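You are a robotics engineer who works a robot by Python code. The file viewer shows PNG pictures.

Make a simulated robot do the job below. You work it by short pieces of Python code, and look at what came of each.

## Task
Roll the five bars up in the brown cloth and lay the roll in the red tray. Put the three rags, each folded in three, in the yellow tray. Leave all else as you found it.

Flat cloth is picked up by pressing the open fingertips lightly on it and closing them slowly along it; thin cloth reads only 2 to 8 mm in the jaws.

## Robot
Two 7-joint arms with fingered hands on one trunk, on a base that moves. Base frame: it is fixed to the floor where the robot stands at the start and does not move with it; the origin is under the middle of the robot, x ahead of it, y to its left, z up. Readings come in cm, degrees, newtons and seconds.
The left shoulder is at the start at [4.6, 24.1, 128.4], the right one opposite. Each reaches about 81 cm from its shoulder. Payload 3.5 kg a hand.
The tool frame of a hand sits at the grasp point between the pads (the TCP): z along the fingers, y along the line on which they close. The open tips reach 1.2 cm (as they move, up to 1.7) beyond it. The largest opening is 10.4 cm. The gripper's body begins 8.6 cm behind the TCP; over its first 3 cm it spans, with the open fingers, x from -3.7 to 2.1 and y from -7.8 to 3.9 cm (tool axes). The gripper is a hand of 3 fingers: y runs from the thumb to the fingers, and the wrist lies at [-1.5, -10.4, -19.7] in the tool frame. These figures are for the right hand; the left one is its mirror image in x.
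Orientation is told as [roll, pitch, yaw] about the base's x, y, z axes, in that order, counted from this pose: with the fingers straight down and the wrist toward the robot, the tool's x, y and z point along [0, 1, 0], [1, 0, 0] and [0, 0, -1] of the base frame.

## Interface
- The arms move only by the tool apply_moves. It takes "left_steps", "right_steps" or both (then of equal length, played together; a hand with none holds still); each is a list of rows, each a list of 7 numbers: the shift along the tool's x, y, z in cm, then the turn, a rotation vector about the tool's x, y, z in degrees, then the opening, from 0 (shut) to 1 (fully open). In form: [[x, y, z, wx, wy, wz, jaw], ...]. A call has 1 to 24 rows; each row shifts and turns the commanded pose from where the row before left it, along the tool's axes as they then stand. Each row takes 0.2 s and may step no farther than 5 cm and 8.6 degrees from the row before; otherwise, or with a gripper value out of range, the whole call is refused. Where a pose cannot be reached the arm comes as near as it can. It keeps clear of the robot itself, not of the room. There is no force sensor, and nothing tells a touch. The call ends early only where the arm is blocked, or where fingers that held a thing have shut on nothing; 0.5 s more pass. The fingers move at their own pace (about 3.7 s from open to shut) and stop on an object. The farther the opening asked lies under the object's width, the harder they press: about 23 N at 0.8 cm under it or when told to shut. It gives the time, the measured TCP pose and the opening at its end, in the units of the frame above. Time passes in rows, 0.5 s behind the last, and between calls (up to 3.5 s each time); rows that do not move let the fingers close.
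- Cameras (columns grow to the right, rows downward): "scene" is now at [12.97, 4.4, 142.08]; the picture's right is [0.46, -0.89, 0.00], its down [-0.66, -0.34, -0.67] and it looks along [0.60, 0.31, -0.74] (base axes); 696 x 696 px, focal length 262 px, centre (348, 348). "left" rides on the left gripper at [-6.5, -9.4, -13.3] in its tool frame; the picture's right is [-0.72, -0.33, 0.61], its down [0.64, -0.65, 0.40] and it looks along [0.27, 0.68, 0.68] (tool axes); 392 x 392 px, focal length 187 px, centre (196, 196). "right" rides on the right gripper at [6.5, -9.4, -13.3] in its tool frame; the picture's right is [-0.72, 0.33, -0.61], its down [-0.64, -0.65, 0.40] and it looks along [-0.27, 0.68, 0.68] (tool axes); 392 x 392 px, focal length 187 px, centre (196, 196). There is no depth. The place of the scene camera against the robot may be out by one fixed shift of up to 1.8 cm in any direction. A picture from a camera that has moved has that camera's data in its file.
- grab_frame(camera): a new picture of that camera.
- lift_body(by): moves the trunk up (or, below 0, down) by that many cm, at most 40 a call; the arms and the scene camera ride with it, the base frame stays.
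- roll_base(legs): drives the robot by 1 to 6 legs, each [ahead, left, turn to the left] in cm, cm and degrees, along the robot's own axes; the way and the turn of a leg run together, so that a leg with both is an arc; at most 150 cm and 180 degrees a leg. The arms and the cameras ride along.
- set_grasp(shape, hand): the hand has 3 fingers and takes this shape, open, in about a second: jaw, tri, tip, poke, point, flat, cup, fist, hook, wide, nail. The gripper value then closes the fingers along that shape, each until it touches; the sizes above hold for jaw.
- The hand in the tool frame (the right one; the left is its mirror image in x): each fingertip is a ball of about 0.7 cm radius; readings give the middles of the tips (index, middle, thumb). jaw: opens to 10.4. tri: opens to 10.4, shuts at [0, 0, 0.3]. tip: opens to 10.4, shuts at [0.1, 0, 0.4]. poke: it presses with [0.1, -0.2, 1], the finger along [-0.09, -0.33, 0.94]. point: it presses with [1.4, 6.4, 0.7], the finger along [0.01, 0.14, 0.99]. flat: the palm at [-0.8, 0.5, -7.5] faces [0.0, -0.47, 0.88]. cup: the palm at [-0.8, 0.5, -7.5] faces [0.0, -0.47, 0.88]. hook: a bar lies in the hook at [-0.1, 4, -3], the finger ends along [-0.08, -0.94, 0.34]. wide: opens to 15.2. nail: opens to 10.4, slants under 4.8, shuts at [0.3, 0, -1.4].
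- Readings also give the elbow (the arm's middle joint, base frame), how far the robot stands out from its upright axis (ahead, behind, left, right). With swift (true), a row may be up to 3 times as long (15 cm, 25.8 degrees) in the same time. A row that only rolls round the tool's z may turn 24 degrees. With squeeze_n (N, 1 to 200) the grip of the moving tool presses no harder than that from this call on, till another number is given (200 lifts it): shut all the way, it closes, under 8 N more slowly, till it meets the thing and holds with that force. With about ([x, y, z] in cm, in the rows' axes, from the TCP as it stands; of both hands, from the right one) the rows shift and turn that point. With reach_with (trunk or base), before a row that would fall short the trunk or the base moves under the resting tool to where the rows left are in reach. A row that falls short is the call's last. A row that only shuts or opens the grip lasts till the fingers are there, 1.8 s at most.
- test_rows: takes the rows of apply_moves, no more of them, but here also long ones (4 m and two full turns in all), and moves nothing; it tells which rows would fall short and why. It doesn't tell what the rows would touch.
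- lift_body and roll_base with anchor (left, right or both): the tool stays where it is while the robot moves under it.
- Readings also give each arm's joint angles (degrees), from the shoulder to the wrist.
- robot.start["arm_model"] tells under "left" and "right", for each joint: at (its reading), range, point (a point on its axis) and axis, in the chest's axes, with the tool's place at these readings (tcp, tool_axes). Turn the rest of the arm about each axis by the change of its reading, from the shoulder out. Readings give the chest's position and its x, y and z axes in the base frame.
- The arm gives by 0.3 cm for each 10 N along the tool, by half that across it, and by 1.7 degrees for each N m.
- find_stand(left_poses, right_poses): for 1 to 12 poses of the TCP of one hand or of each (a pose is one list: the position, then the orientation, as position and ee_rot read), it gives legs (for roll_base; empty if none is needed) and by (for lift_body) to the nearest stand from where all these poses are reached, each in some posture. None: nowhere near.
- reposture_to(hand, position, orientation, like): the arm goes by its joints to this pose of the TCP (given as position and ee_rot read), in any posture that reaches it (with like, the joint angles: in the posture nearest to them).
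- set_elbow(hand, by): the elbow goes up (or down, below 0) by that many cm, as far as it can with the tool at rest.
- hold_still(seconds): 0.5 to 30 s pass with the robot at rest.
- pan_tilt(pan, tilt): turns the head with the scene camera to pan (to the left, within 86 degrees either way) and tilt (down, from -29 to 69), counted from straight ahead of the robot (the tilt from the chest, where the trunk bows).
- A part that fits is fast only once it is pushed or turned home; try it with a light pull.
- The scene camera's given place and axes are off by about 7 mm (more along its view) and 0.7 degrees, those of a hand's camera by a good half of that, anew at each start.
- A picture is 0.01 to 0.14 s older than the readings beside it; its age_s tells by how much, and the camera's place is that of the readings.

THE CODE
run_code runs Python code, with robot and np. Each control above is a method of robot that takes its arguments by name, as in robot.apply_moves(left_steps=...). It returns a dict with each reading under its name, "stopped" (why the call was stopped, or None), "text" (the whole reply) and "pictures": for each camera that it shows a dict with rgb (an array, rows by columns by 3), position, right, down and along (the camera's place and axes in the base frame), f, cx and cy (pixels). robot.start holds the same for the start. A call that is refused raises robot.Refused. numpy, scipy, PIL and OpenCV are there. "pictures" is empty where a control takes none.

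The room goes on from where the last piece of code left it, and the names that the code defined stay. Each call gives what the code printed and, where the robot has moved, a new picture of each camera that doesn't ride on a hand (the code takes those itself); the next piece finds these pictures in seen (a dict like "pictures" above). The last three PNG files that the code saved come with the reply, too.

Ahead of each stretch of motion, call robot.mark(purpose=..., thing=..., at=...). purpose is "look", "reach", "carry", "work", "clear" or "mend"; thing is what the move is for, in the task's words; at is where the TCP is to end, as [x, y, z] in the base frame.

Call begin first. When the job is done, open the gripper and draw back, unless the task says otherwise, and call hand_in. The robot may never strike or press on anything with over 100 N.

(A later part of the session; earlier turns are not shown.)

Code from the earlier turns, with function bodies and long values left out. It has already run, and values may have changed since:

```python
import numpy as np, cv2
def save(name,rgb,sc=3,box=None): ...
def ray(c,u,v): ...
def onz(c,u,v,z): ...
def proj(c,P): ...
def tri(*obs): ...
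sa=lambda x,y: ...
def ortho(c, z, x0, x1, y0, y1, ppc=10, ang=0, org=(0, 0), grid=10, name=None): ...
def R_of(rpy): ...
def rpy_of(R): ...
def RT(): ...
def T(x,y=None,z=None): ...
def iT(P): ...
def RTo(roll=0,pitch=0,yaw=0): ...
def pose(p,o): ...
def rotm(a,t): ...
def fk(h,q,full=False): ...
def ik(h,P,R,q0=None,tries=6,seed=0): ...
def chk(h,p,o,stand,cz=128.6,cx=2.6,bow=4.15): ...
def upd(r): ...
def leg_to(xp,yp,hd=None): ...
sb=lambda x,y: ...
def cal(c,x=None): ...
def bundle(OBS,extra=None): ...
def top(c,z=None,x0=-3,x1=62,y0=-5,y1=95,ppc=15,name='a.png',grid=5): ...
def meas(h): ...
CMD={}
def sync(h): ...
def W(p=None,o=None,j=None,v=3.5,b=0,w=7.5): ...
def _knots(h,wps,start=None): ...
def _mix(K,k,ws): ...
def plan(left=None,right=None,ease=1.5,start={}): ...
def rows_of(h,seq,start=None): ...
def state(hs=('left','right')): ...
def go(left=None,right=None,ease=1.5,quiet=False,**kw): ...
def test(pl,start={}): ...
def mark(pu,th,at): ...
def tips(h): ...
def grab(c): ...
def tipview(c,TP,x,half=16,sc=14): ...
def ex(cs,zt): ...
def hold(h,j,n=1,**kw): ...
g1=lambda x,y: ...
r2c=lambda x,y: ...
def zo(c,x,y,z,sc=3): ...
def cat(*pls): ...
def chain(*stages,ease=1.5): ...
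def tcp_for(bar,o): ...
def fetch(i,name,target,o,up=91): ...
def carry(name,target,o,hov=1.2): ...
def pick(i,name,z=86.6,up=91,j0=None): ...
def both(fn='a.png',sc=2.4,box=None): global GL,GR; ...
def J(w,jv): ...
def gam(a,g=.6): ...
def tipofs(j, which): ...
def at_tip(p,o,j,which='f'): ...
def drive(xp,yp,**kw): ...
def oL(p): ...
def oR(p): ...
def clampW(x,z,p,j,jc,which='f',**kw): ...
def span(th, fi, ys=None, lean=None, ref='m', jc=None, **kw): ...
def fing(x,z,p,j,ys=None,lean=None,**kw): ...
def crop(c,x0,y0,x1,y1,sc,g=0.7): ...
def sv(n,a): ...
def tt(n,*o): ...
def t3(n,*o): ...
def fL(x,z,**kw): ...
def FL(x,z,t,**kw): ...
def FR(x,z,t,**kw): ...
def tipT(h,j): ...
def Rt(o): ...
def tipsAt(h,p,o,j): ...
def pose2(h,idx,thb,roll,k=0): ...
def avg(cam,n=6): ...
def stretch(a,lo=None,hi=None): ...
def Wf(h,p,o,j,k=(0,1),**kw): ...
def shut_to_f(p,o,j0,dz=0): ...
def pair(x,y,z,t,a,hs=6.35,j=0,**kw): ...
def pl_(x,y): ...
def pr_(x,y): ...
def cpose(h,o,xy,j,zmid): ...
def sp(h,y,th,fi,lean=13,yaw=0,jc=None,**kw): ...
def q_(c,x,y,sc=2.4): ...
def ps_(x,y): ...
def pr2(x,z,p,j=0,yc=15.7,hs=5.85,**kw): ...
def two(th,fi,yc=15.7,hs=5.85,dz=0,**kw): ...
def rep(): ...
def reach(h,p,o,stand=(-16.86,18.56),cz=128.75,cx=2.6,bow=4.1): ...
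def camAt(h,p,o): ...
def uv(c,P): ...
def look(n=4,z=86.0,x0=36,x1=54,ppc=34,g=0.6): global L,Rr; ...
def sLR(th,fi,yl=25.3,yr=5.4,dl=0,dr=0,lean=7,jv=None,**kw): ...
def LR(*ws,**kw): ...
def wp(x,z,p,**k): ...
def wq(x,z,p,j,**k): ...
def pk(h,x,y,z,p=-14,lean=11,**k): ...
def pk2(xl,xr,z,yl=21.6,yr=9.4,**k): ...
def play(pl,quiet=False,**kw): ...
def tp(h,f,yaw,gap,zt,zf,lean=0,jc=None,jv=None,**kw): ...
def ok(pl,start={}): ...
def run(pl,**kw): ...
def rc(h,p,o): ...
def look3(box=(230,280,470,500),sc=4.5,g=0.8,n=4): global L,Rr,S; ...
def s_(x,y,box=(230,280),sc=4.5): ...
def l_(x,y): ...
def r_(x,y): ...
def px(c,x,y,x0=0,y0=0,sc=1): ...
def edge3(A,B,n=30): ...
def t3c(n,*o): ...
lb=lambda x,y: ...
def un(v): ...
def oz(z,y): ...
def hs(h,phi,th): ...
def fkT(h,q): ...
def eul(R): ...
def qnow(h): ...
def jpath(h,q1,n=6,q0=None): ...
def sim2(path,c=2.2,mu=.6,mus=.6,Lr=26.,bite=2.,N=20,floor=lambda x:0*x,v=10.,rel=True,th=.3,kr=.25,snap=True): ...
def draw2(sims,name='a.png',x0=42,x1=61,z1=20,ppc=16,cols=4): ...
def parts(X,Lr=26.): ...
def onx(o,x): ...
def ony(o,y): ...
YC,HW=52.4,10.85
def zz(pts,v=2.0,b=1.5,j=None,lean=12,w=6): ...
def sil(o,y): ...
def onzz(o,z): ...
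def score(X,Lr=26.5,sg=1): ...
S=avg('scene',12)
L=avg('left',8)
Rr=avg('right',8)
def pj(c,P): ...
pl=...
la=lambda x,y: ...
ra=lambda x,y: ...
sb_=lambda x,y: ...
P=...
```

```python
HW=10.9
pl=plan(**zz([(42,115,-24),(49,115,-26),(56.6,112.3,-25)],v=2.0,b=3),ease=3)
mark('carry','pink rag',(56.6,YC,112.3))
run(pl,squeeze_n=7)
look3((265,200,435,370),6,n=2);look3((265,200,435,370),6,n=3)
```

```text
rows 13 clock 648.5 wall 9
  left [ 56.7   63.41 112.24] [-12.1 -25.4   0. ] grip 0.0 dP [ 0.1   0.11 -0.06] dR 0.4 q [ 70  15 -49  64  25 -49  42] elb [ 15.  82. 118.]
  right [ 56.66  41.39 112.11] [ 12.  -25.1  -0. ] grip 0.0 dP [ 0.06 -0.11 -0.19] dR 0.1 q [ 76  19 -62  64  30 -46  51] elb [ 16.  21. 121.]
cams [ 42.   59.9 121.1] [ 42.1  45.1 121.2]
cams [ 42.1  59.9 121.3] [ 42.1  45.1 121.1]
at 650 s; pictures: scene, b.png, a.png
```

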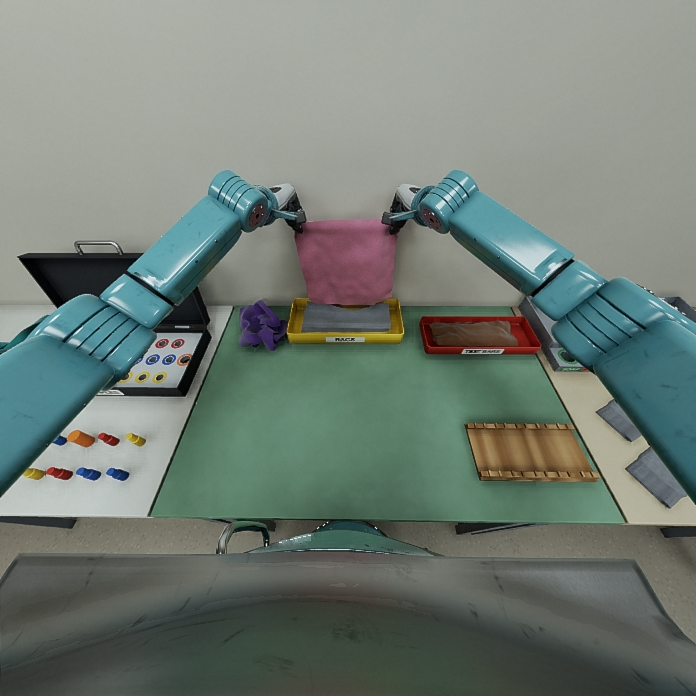

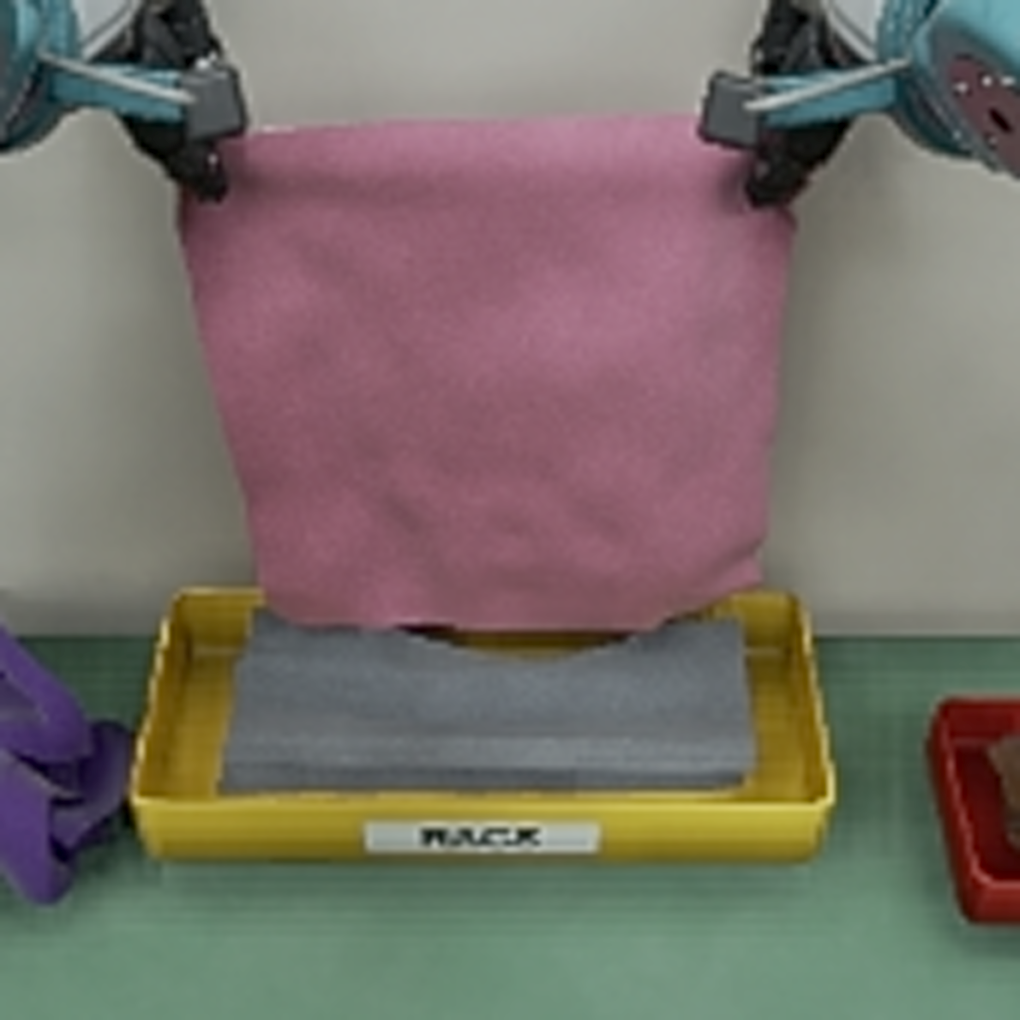

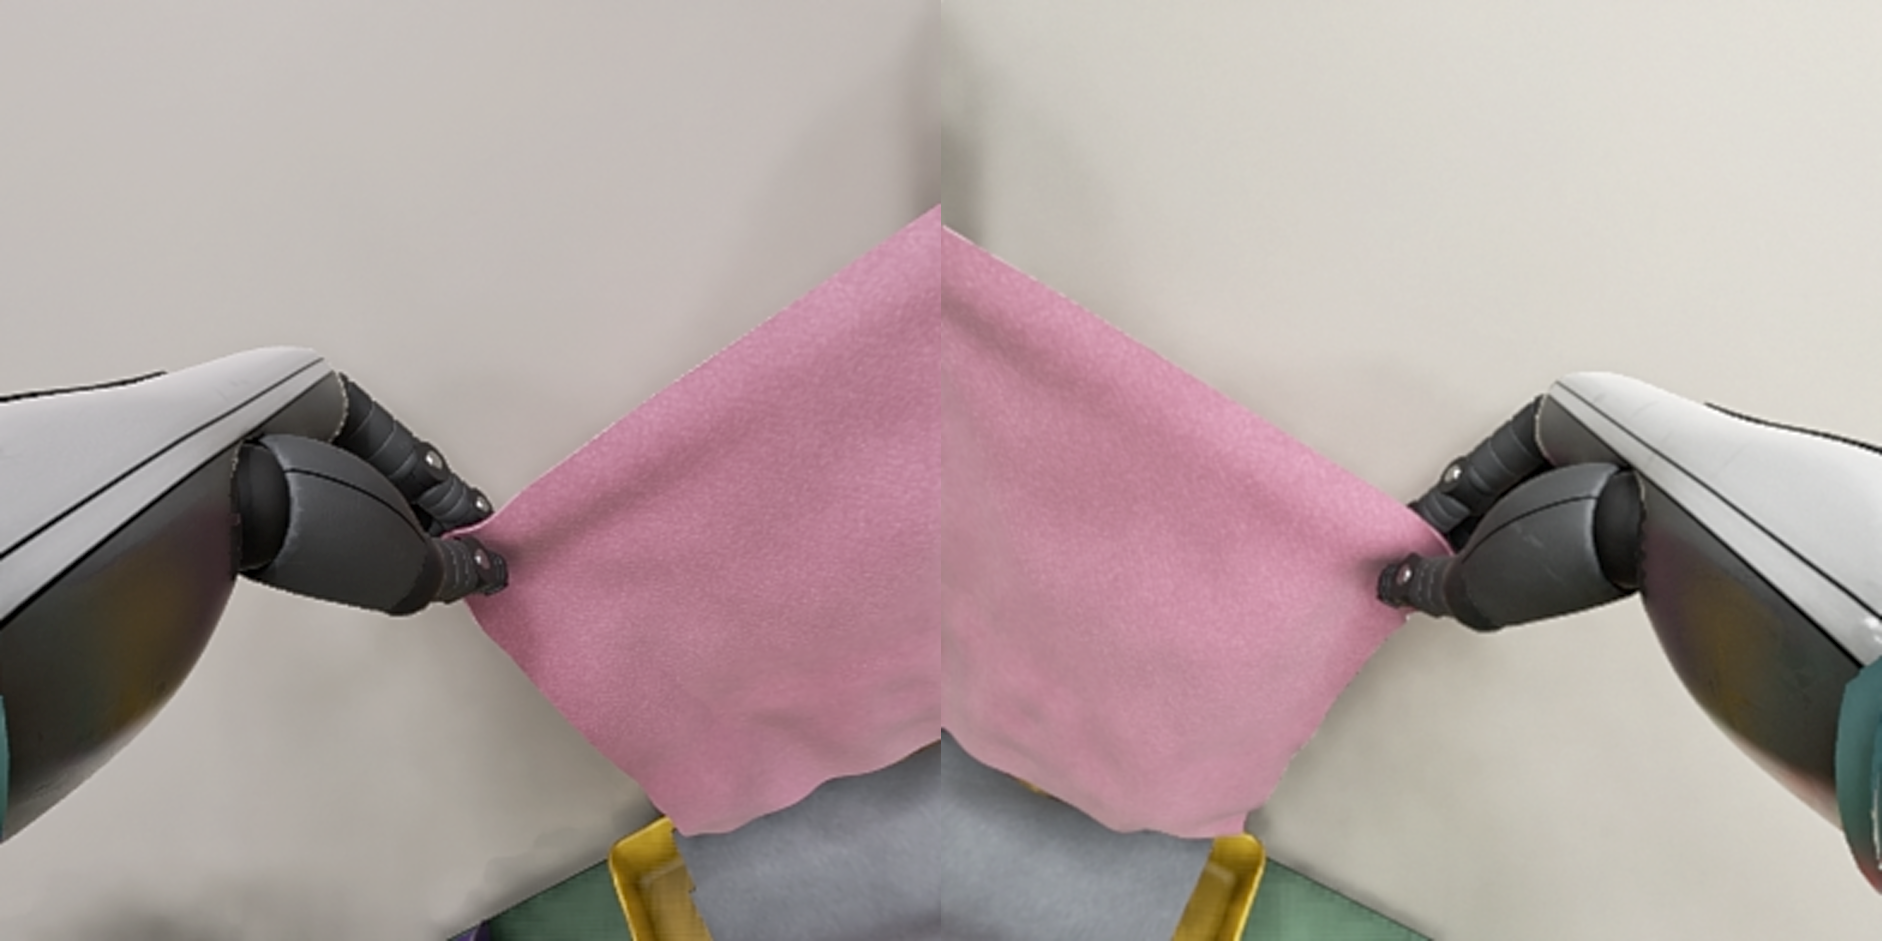

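```python
YC=53.0
pl=plan(**zz([(56.2,111.0,-23),(52,109.8,-19),(50,108.3,-16),(48.9,104.7,-15)],v=1.4,b=.8),ease=2)
mark('work','pink rag: lay first third',(48.9,YC,104.7))
run(pl,squeeze_n=7)
look3((265,210,435,380),6,n=3)
```

```text
rows 11 clock 652.2 wall 9
  left [ 48.99  63.97 104.66] [-12.1 -15.    0.1] grip 0.0 dP [ 0.09  0.07 -0.04] dR 0.1 q [ 60  23 -51  81  26 -60  49] elb [ 12.  86. 114.]
  right [ 48.89  41.98 104.53] [ 11.9 -14.9   0.2] grip 0.0 dP [-0.01 -0.12 -0.17] dR 0.2 q [ 67  26 -64  81  30 -57  58] elb [ 14.  17. 117.]
cams [ 36.1  60.4 116. ] [ 36.1  45.6 116. ]
at 652 s; pictures: scene, b.png, a.png
```

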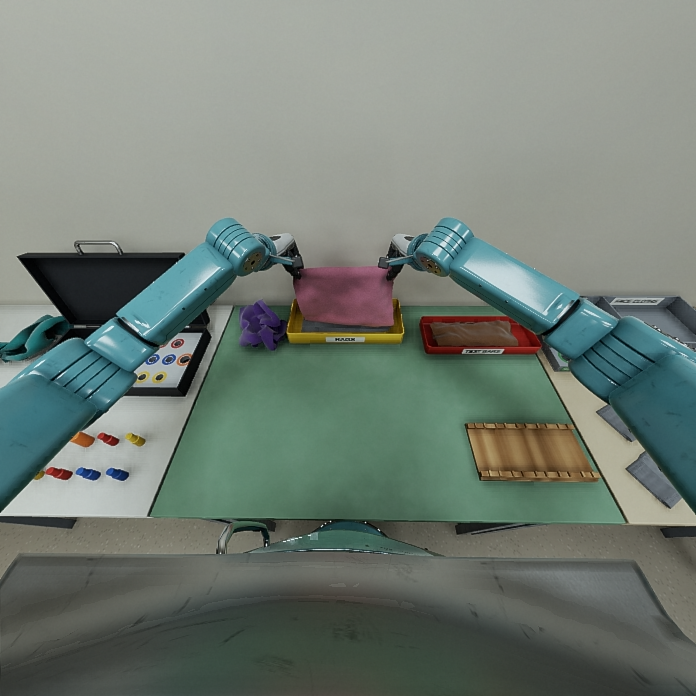

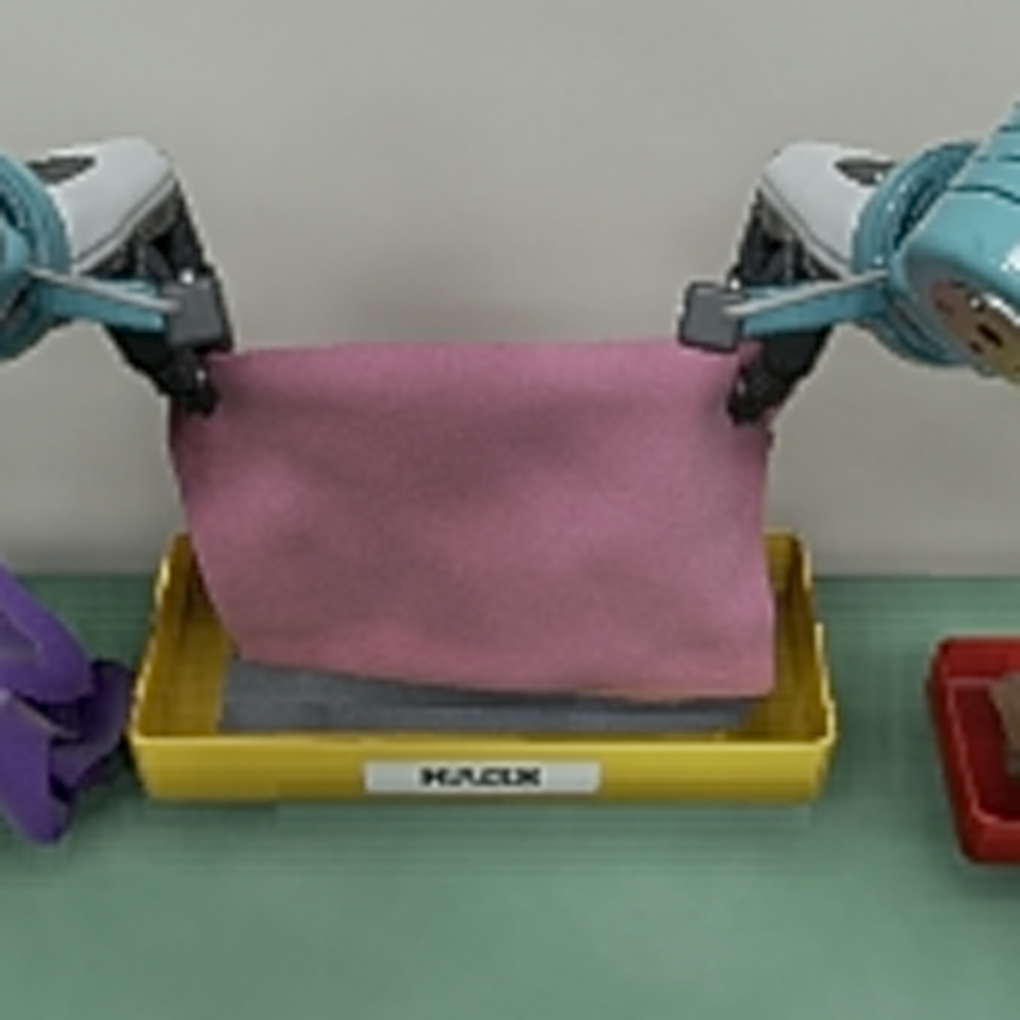

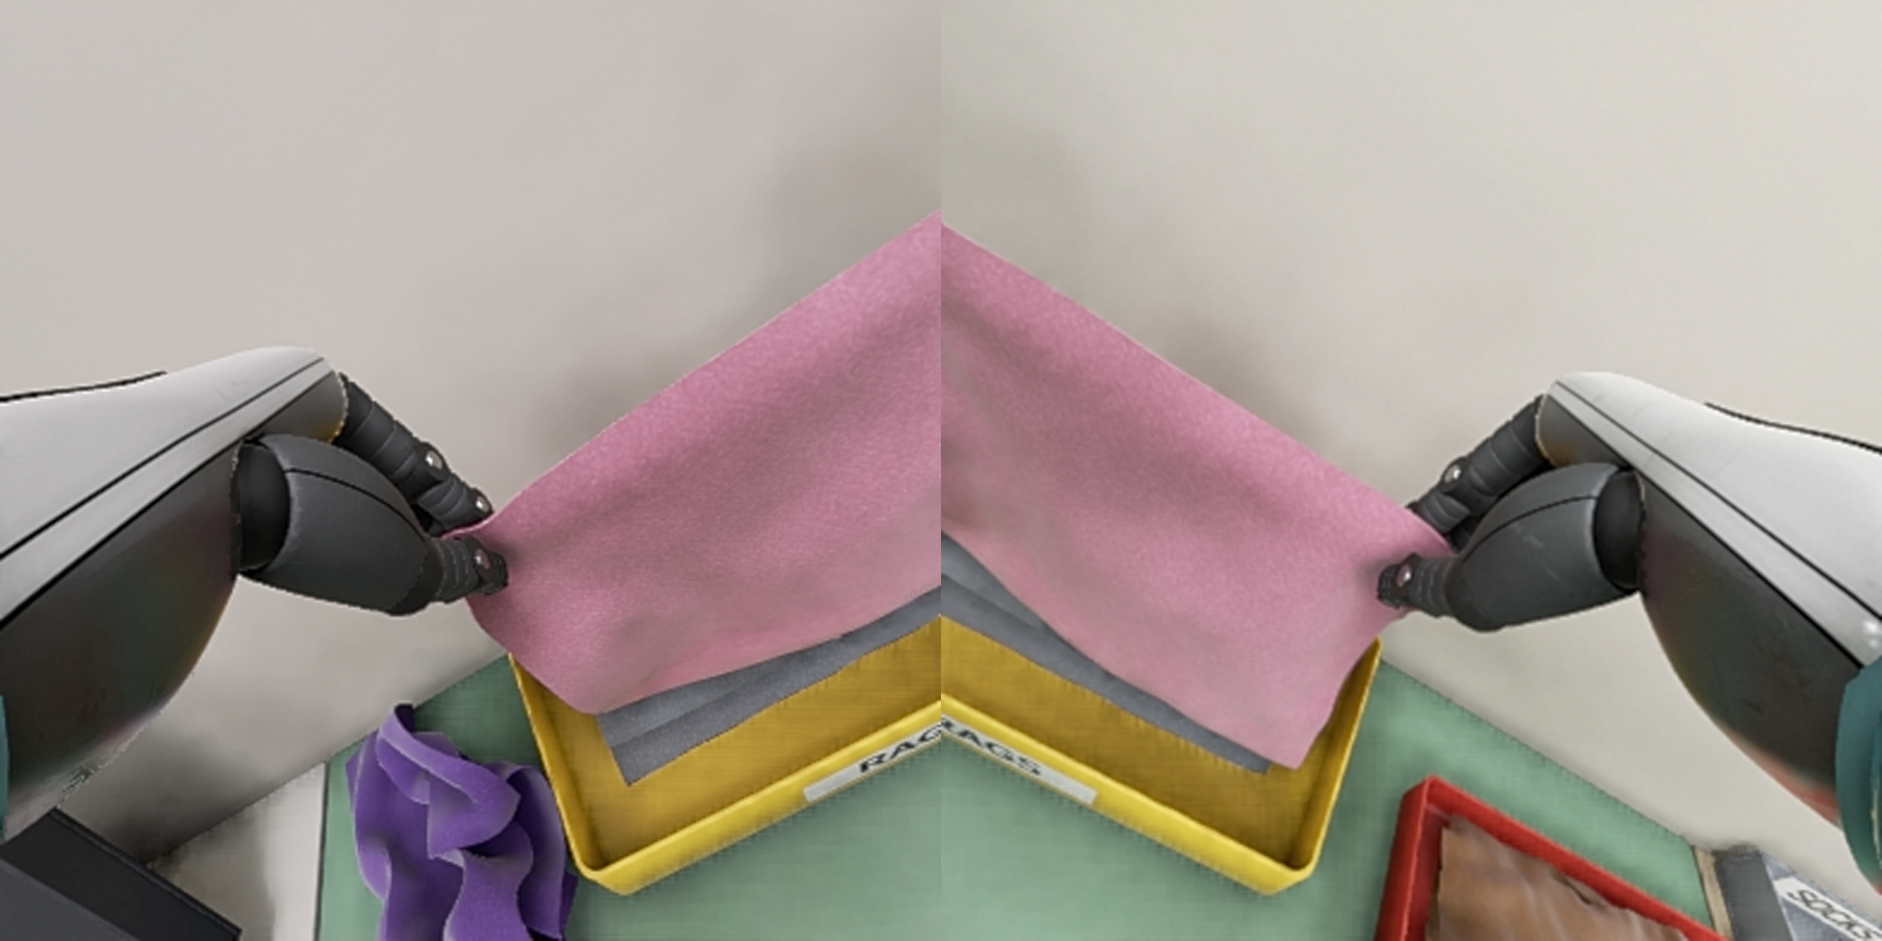

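```python
sb_=lambda x,y:px(S,x,y,265,210,6)
for nm,o in [('S',sb_(240,657)),('S',sb_(330,671)),('S',sb_(480,690)),('S',sb_(600,696)),('S',sb_(680,702)),('S',sb_(765,695)),('L',l_(595,714)),('L',l_(700,682)),('L',l_(850,632)),('R',r_(950,535)),('R',r_(1060,633)),('R',r_(1180,708)),('R',r_(1293,768))]:
    p,q=onx(o,49),onx(o,52);print(nm,'y',p[1].round(1),'z@49',(p[2]-84.3).round(2),'slope',((q[2]-p[2])/3).round(2))
print('top edge',[onx(u,49.3).round(1).tolist() for u in(sb_(235,355),sb_(480,343),sb_(680,342))])
fl=lambda x:np.interp(x,[47.9,48.1,49.4,50,51.8,53.5,56,58.4],[0,.3,.3,.9,1.6,1.2,1.5,2.0])
for x0 in(57.5,56.5,55.5,54.5,53.5):
  for bite in(2,):
    P=[(x0,27.3,-23),(x0,26.3,-23),(x0-4,25.0,-19),(min(50,x0-5.5),23.5,-16),(48.9,19.9,-15)]
    X=sim2(P,c=1.9,mu=1.2,Lr=26.5,bite=bite,rel=False,v=6,floor=fl)[-1];Y=X[6:]
    print(x0,'end',X[-1,0].round(1),[(Y[:,1]+k*(Y[:,0]-49)).min().round(2) for k in(1.04,2.1)])
```

```text
S y 64.8 z@49 4.37 slope -1.03
S y 60.5 z@49 3.41 slope -1.04
S y 53.2 z@49 2.09 slope -1.07
S y 47.3 z@49 1.69 slope -1.08
S y 43.3 z@49 1.27 slope -1.08
S y 39.2 z@49 1.8 slope -1.07
L y 65.0 z@49 6.71 slope -2.0
L y 59.4 z@49 4.37 slope -2.19
L y 51.0 z@49 1.29 slope -2.44
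R y 60.6 z@49 5.73 slope -2.04
R y 54.2 z@49 2.32 slope -2.31
R y 46.4 z@49 1.32 slope -2.38
R y 38.8 z@49 1.48 slope -2.37
top edge [[49.3, 62.6, 105.6], [49.3, 52.8, 106.1], [49.3, 44.9, 106.1]]
57.5 end 54.9 [np.float64(1.49), np.float64(0.96)]
56.5 end 56.4 [np.float64(3.16), np.float64(3.63)]
55.5 end 54.2 [np.float64(0.97), np.float64(-0.07)]
54.5 end 54.4 [np.float64(1.16), np.float64(0.3)]
53.5 end 53.0 [np.float64(-0.22), np.float64(-1.76)]
at 652 s; pictures: none, as the robot has not moved
```

```python
def zz2(pts,dz=.2,dx=0,**k):
    d=zz(pts,**k)
    for w in d['left']: w['p']=np.array(w['p'])+[dx,0,dz]
    for w in d['right']: w['p']=np.array(w['p'])-[dx,0,dz]
    return d
pl=chain(dict(**zz2([(49.6,109.2,-15)],v=1.3,b=0),ease=1.5),dict(**zz2([(49,108.2,-15),(48.2,104.7,-15)],v=1.3,b=.5),ease=1.5))
mark('mend','pink rag: draw the edge straight',(48.2,YC,104.7))
run(pl,squeeze_n=7)
look3((265,210,435,380),6,n=3)
```

```text
rows 12 clock 655.1 wall 11
  left [ 48.34  63.99 104.81] [-12.1 -15.    0.1] grip 0.0 dP [ 0.14  0.09 -0.09] dR 0.1 q [ 60  24 -51  84  26 -61  50] elb [ 12.  87. 114.]
  right [ 48.18  41.96 104.35] [ 11.9 -14.9   0.1] grip 0.0 dP [-0.02 -0.14 -0.15] dR 0.2 q [ 67  27 -64  84  29 -58  60] elb [ 13.  17. 117.]
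cams [ 35.4  60.5 116.2] [ 35.4  45.6 115.8]
at 655 s; pictures: scene, b.png, a.png
```

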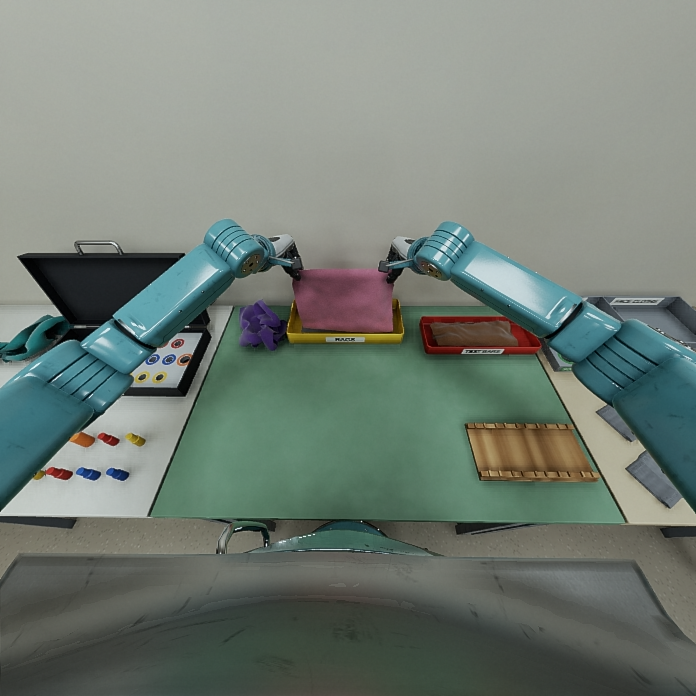

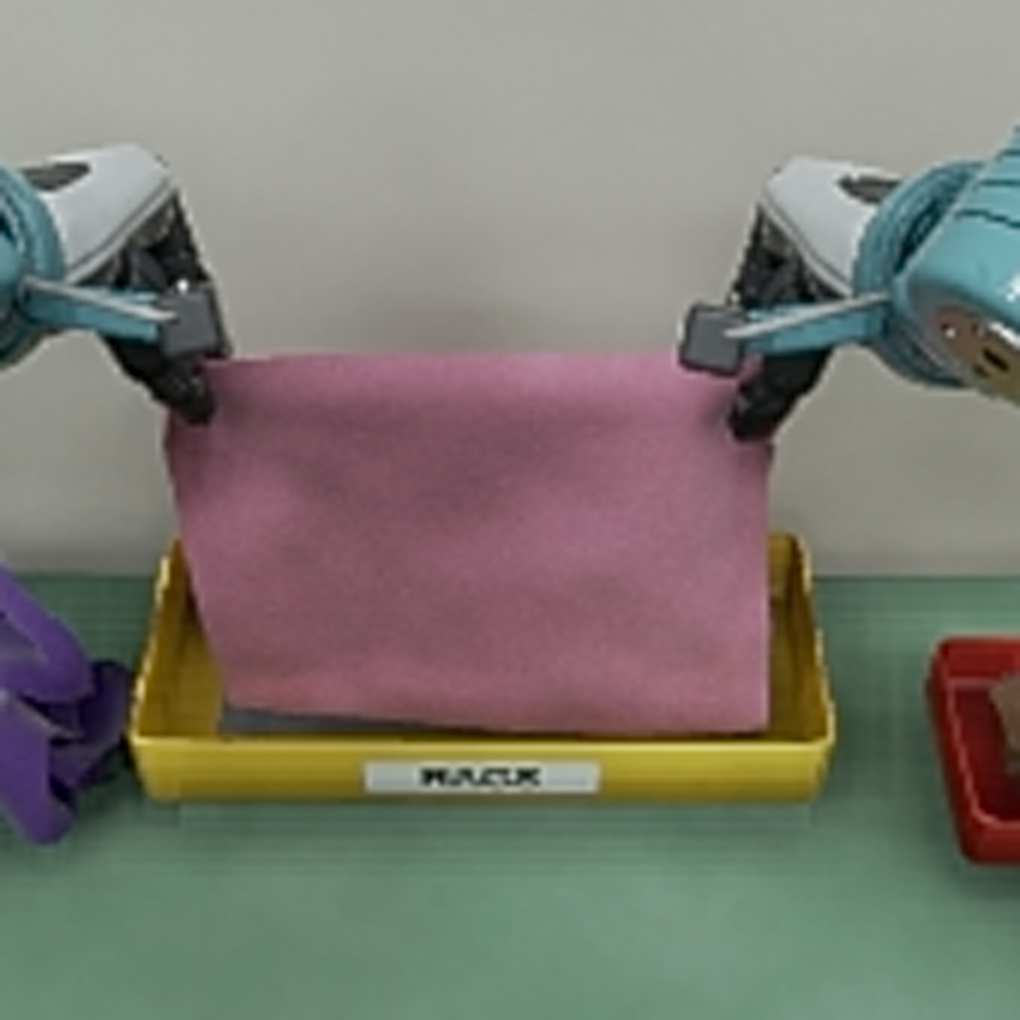

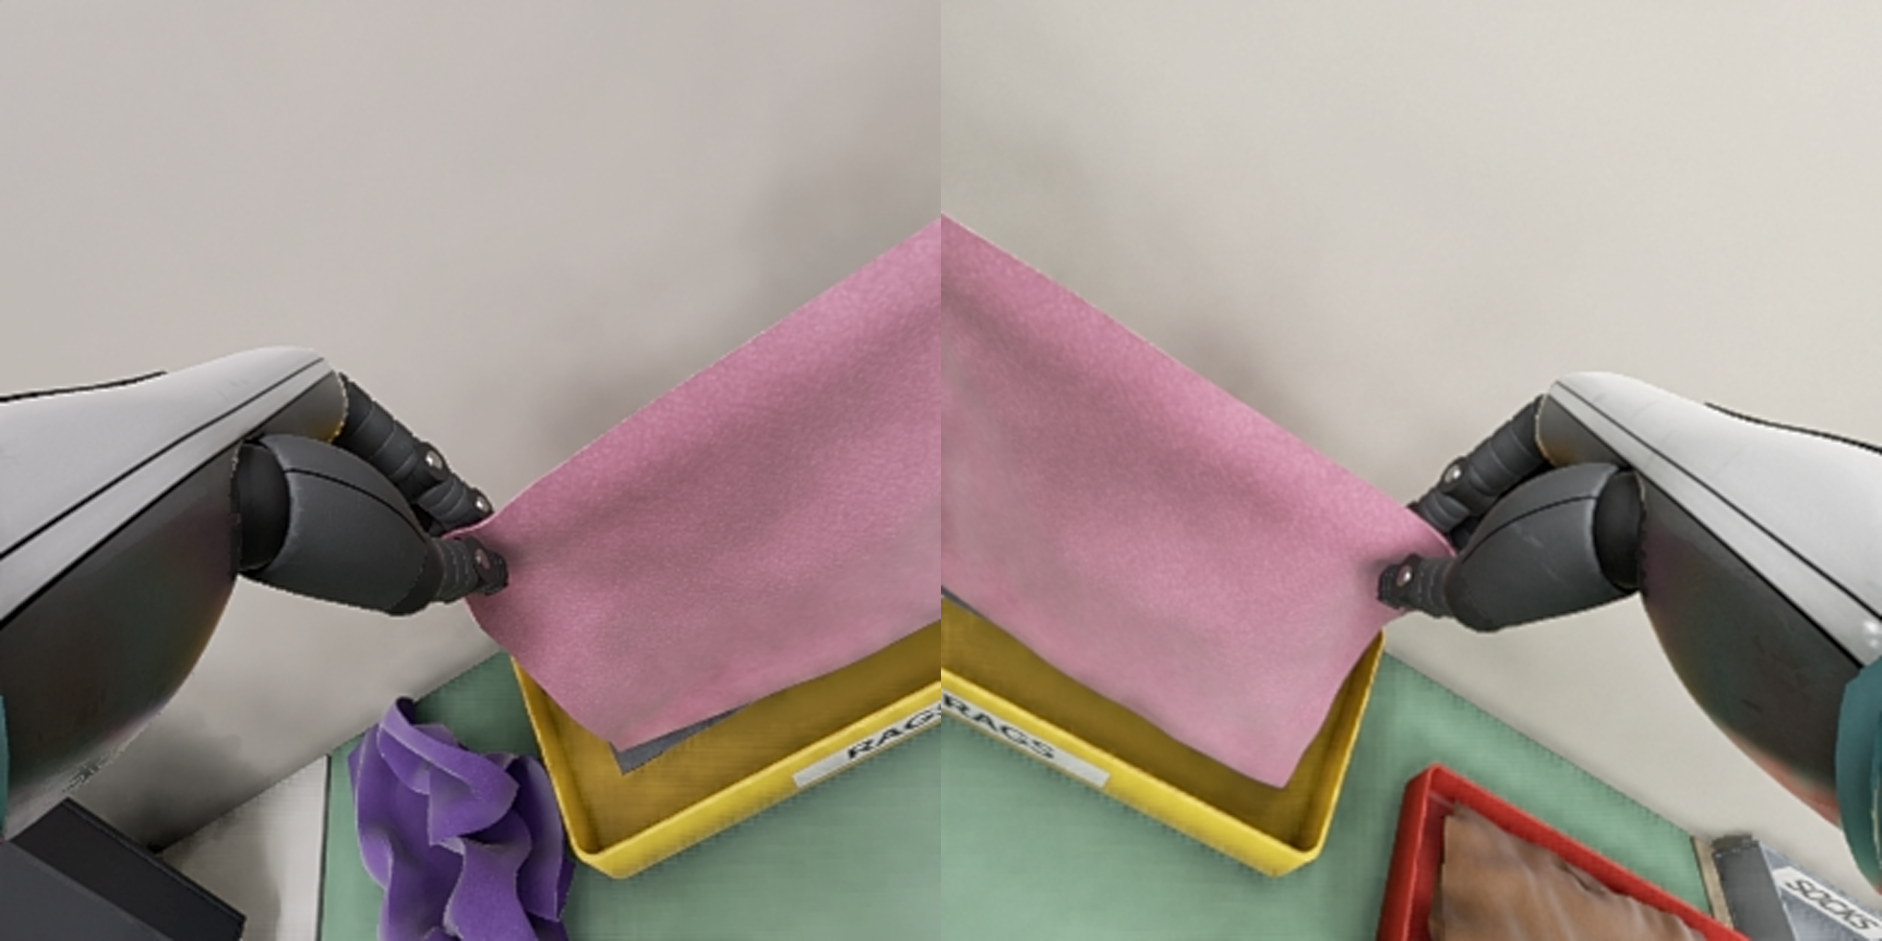

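```python
for nm,o in [('S',sb_(232,704)),('S',sb_(330,712)),('S',sb_(480,727)),('S',sb_(600,732)),('S',sb_(680,735)),('S',sb_(762,730)),('L',l_(622,750)),('L',l_(720,712)),('L',l_(850,660)),('R',r_(950,596)),('R',r_(1060,672)),('R',r_(1180,738)),('R',r_(1283,787))]:
    p,q=onx(o,48),onx(o,51);print(nm,'y',p[1].round(1),'z@48',(p[2]-84.3).round(2),'slope',((q[2]-p[2])/3).round(2))
res=[]
for x0 in(55.5,54.5,53.5,52.5):
  for c in(1.7,2.0):
    P=[(x0,27.,-15),(x0,26.0,-15),(x0-3.3,25.3,-15),(x0-4.5,23.5,-15),(48.2,19.9,-15)]
    o=sim2(P,c=c,mu=2.5,Lr=26.5,rel=False,v=4,floor=fl);X=o[-1];Y=X[6:];res.append(('%.1f %.1f'%(x0,c),o[-2:]))
    print(x0,c,'end',X[-1,0].round(1),[(Y[:,1]+k*(Y[:,0]-48)).min().round(2) for k in(1.09,2.4)])
draw2(res,z1=12)
```

```text
S y 65.4 z@48 2.15 slope -1.09
S y 60.6 z@48 1.59 slope -1.1
S y 53.3 z@48 0.52 slope -1.12
S y 47.3 z@48 0.18 slope -1.13
S y 43.3 z@48 -0.02 slope -1.13
S y 39.2 z@48 0.37 slope -1.12
L y 65.2 z@48 2.66 slope -2.4
L y 59.4 z@48 1.1 slope -2.53
L y 51.5 z@48 -0.79 slope -2.69
R y 60.3 z@48 0.52 slope -2.49
R y 53.5 z@48 -1.35 slope -2.64
R y 45.4 z@48 -1.57 slope -2.66
R y 38.4 z@48 -0.82 slope -2.6
55.5 1.7 end 54.7 [np.float64(2.36), np.float64(2.82)]
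55.5 2.0 end 54.6 [np.float64(2.26), np.float64(2.43)]
54.5 1.7 end 53.7 [np.float64(1.48), np.float64(1.03)]
54.5 2.0 end 54.5 [np.float64(2.25), np.float64(2.37)]
53.5 1.7 end 53.1 [np.float64(0.86), np.float64(0.21)]
53.5 2.0 end 53.6 [np.float64(1.34), np.float64(0.57)]
52.5 1.7 end 52.3 [np.float64(0.03), np.float64(-1.16)]
52.5 2.0 end 52.0 [np.float64(-0.15), np.float64(-1.83)]
at 655 s; pictures: a.png
```

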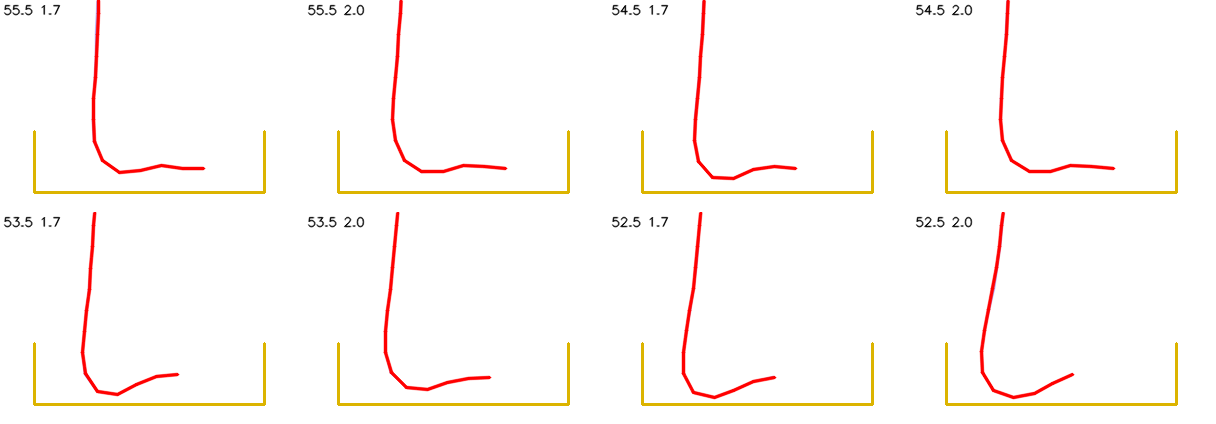

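```python
for o in([-30,-15,-35],[-35,-10,-40],[-25,-10,-45]):
    p=CMD['left'][0];c=camAt('left',p,o);print(o,c['position'].round(1),[uv(c,P)[0].round(0).tolist() for P in[(55,65.5,86),(48,65.5,86),(48,66,95)]],rc('left',p,o),
      ok(plan(left=[W(p,o)],right=[W(CMD['right'][0],[-o[0],o[1],-o[2]])])))
```

```text
[-30, -15, -35] [ 38.2  72.1 116.7] [[189.0, 309.0], [226.0, 337.0], [211.0, 308.0]] (0.0, [68, 16, -35, 39, 90, -64, -32]) True
9 1 left hand would fall short: row 8 (row 8: the arm is stretched; short by 0.0 cm and 3.0 degrees; the last pose is in reach with the trunk moved by -5.0 cm; with reach_with the robot looks for a place from which the rows are in reach)
[-35, -10, -40] [ 40.6  73.2 117.7] [[174.0, 306.0], [212.0, 330.0], [203.0, 304.0]] (1.42, [86, 11, -107, 11, -14, 68, 131]) False
[-25, -10, -45] [ 39.6  72.1 117.8] [[194.0, 302.0], [233.0, 321.0], [218.0, 300.0]] (0.53, [88, 9, -113, 12, -14, 66, 126]) True
at 660 s; pictures: scene
```

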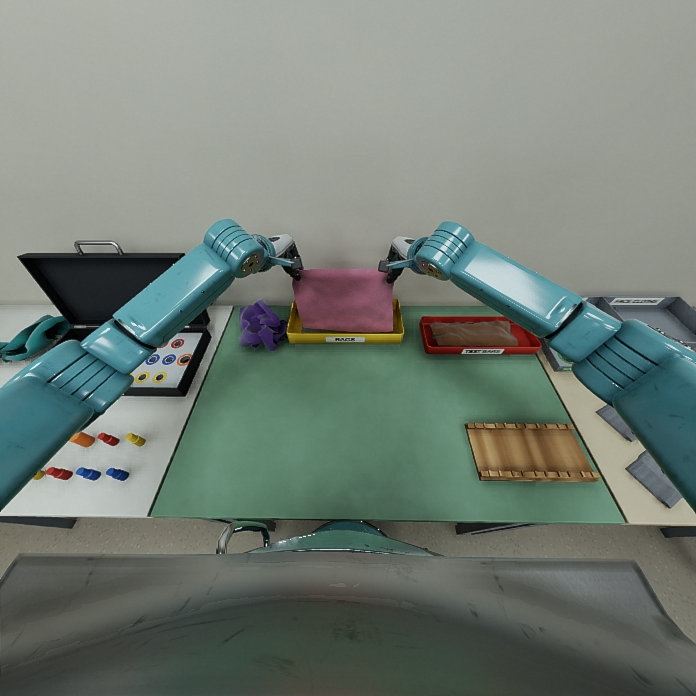

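```python
mark('look','pink rag: its hidden lower edge',CMD['left'][0])
run(plan(left=[W(CMD['left'][0]+[0,-.2,0],[-28,-20,-38])],right=[W(CMD['right'][0]+[0,.2,0],[28,-20,38])]),squeeze_n=7)
look3((265,210,435,380),6,n=4)
sv('c.png',np.hstack([crop(L,130,240,290,392,5.5,.75),crop(Rr,102,240,262,392,5.5,.75)]))
```

```text
rows 8 clock 661.8 wall 6
  left [ 48.38  63.68 104.91] [-28.2 -20.6 -37.9] grip 0.0 dP [ 0.18 -0.02  0.01] dR 0.6 q [ 68  17 -39  39  99 -60 -40] elb [ 15.  84. 118.]
  right [ 48.24  42.3  104.38] [ 28.1 -20.2  38. ] grip 0.0 dP [ 0.04 -0.   -0.12] dR 0.2 q [ 69  19 -50  41 108 -55 -39] elb [ 15.  20. 118.]
cams [ 37.6  72.8 115.4] [ 37.6  33.4 115. ]
at 662 s; pictures: scene, b.png, a.png, c.png
```

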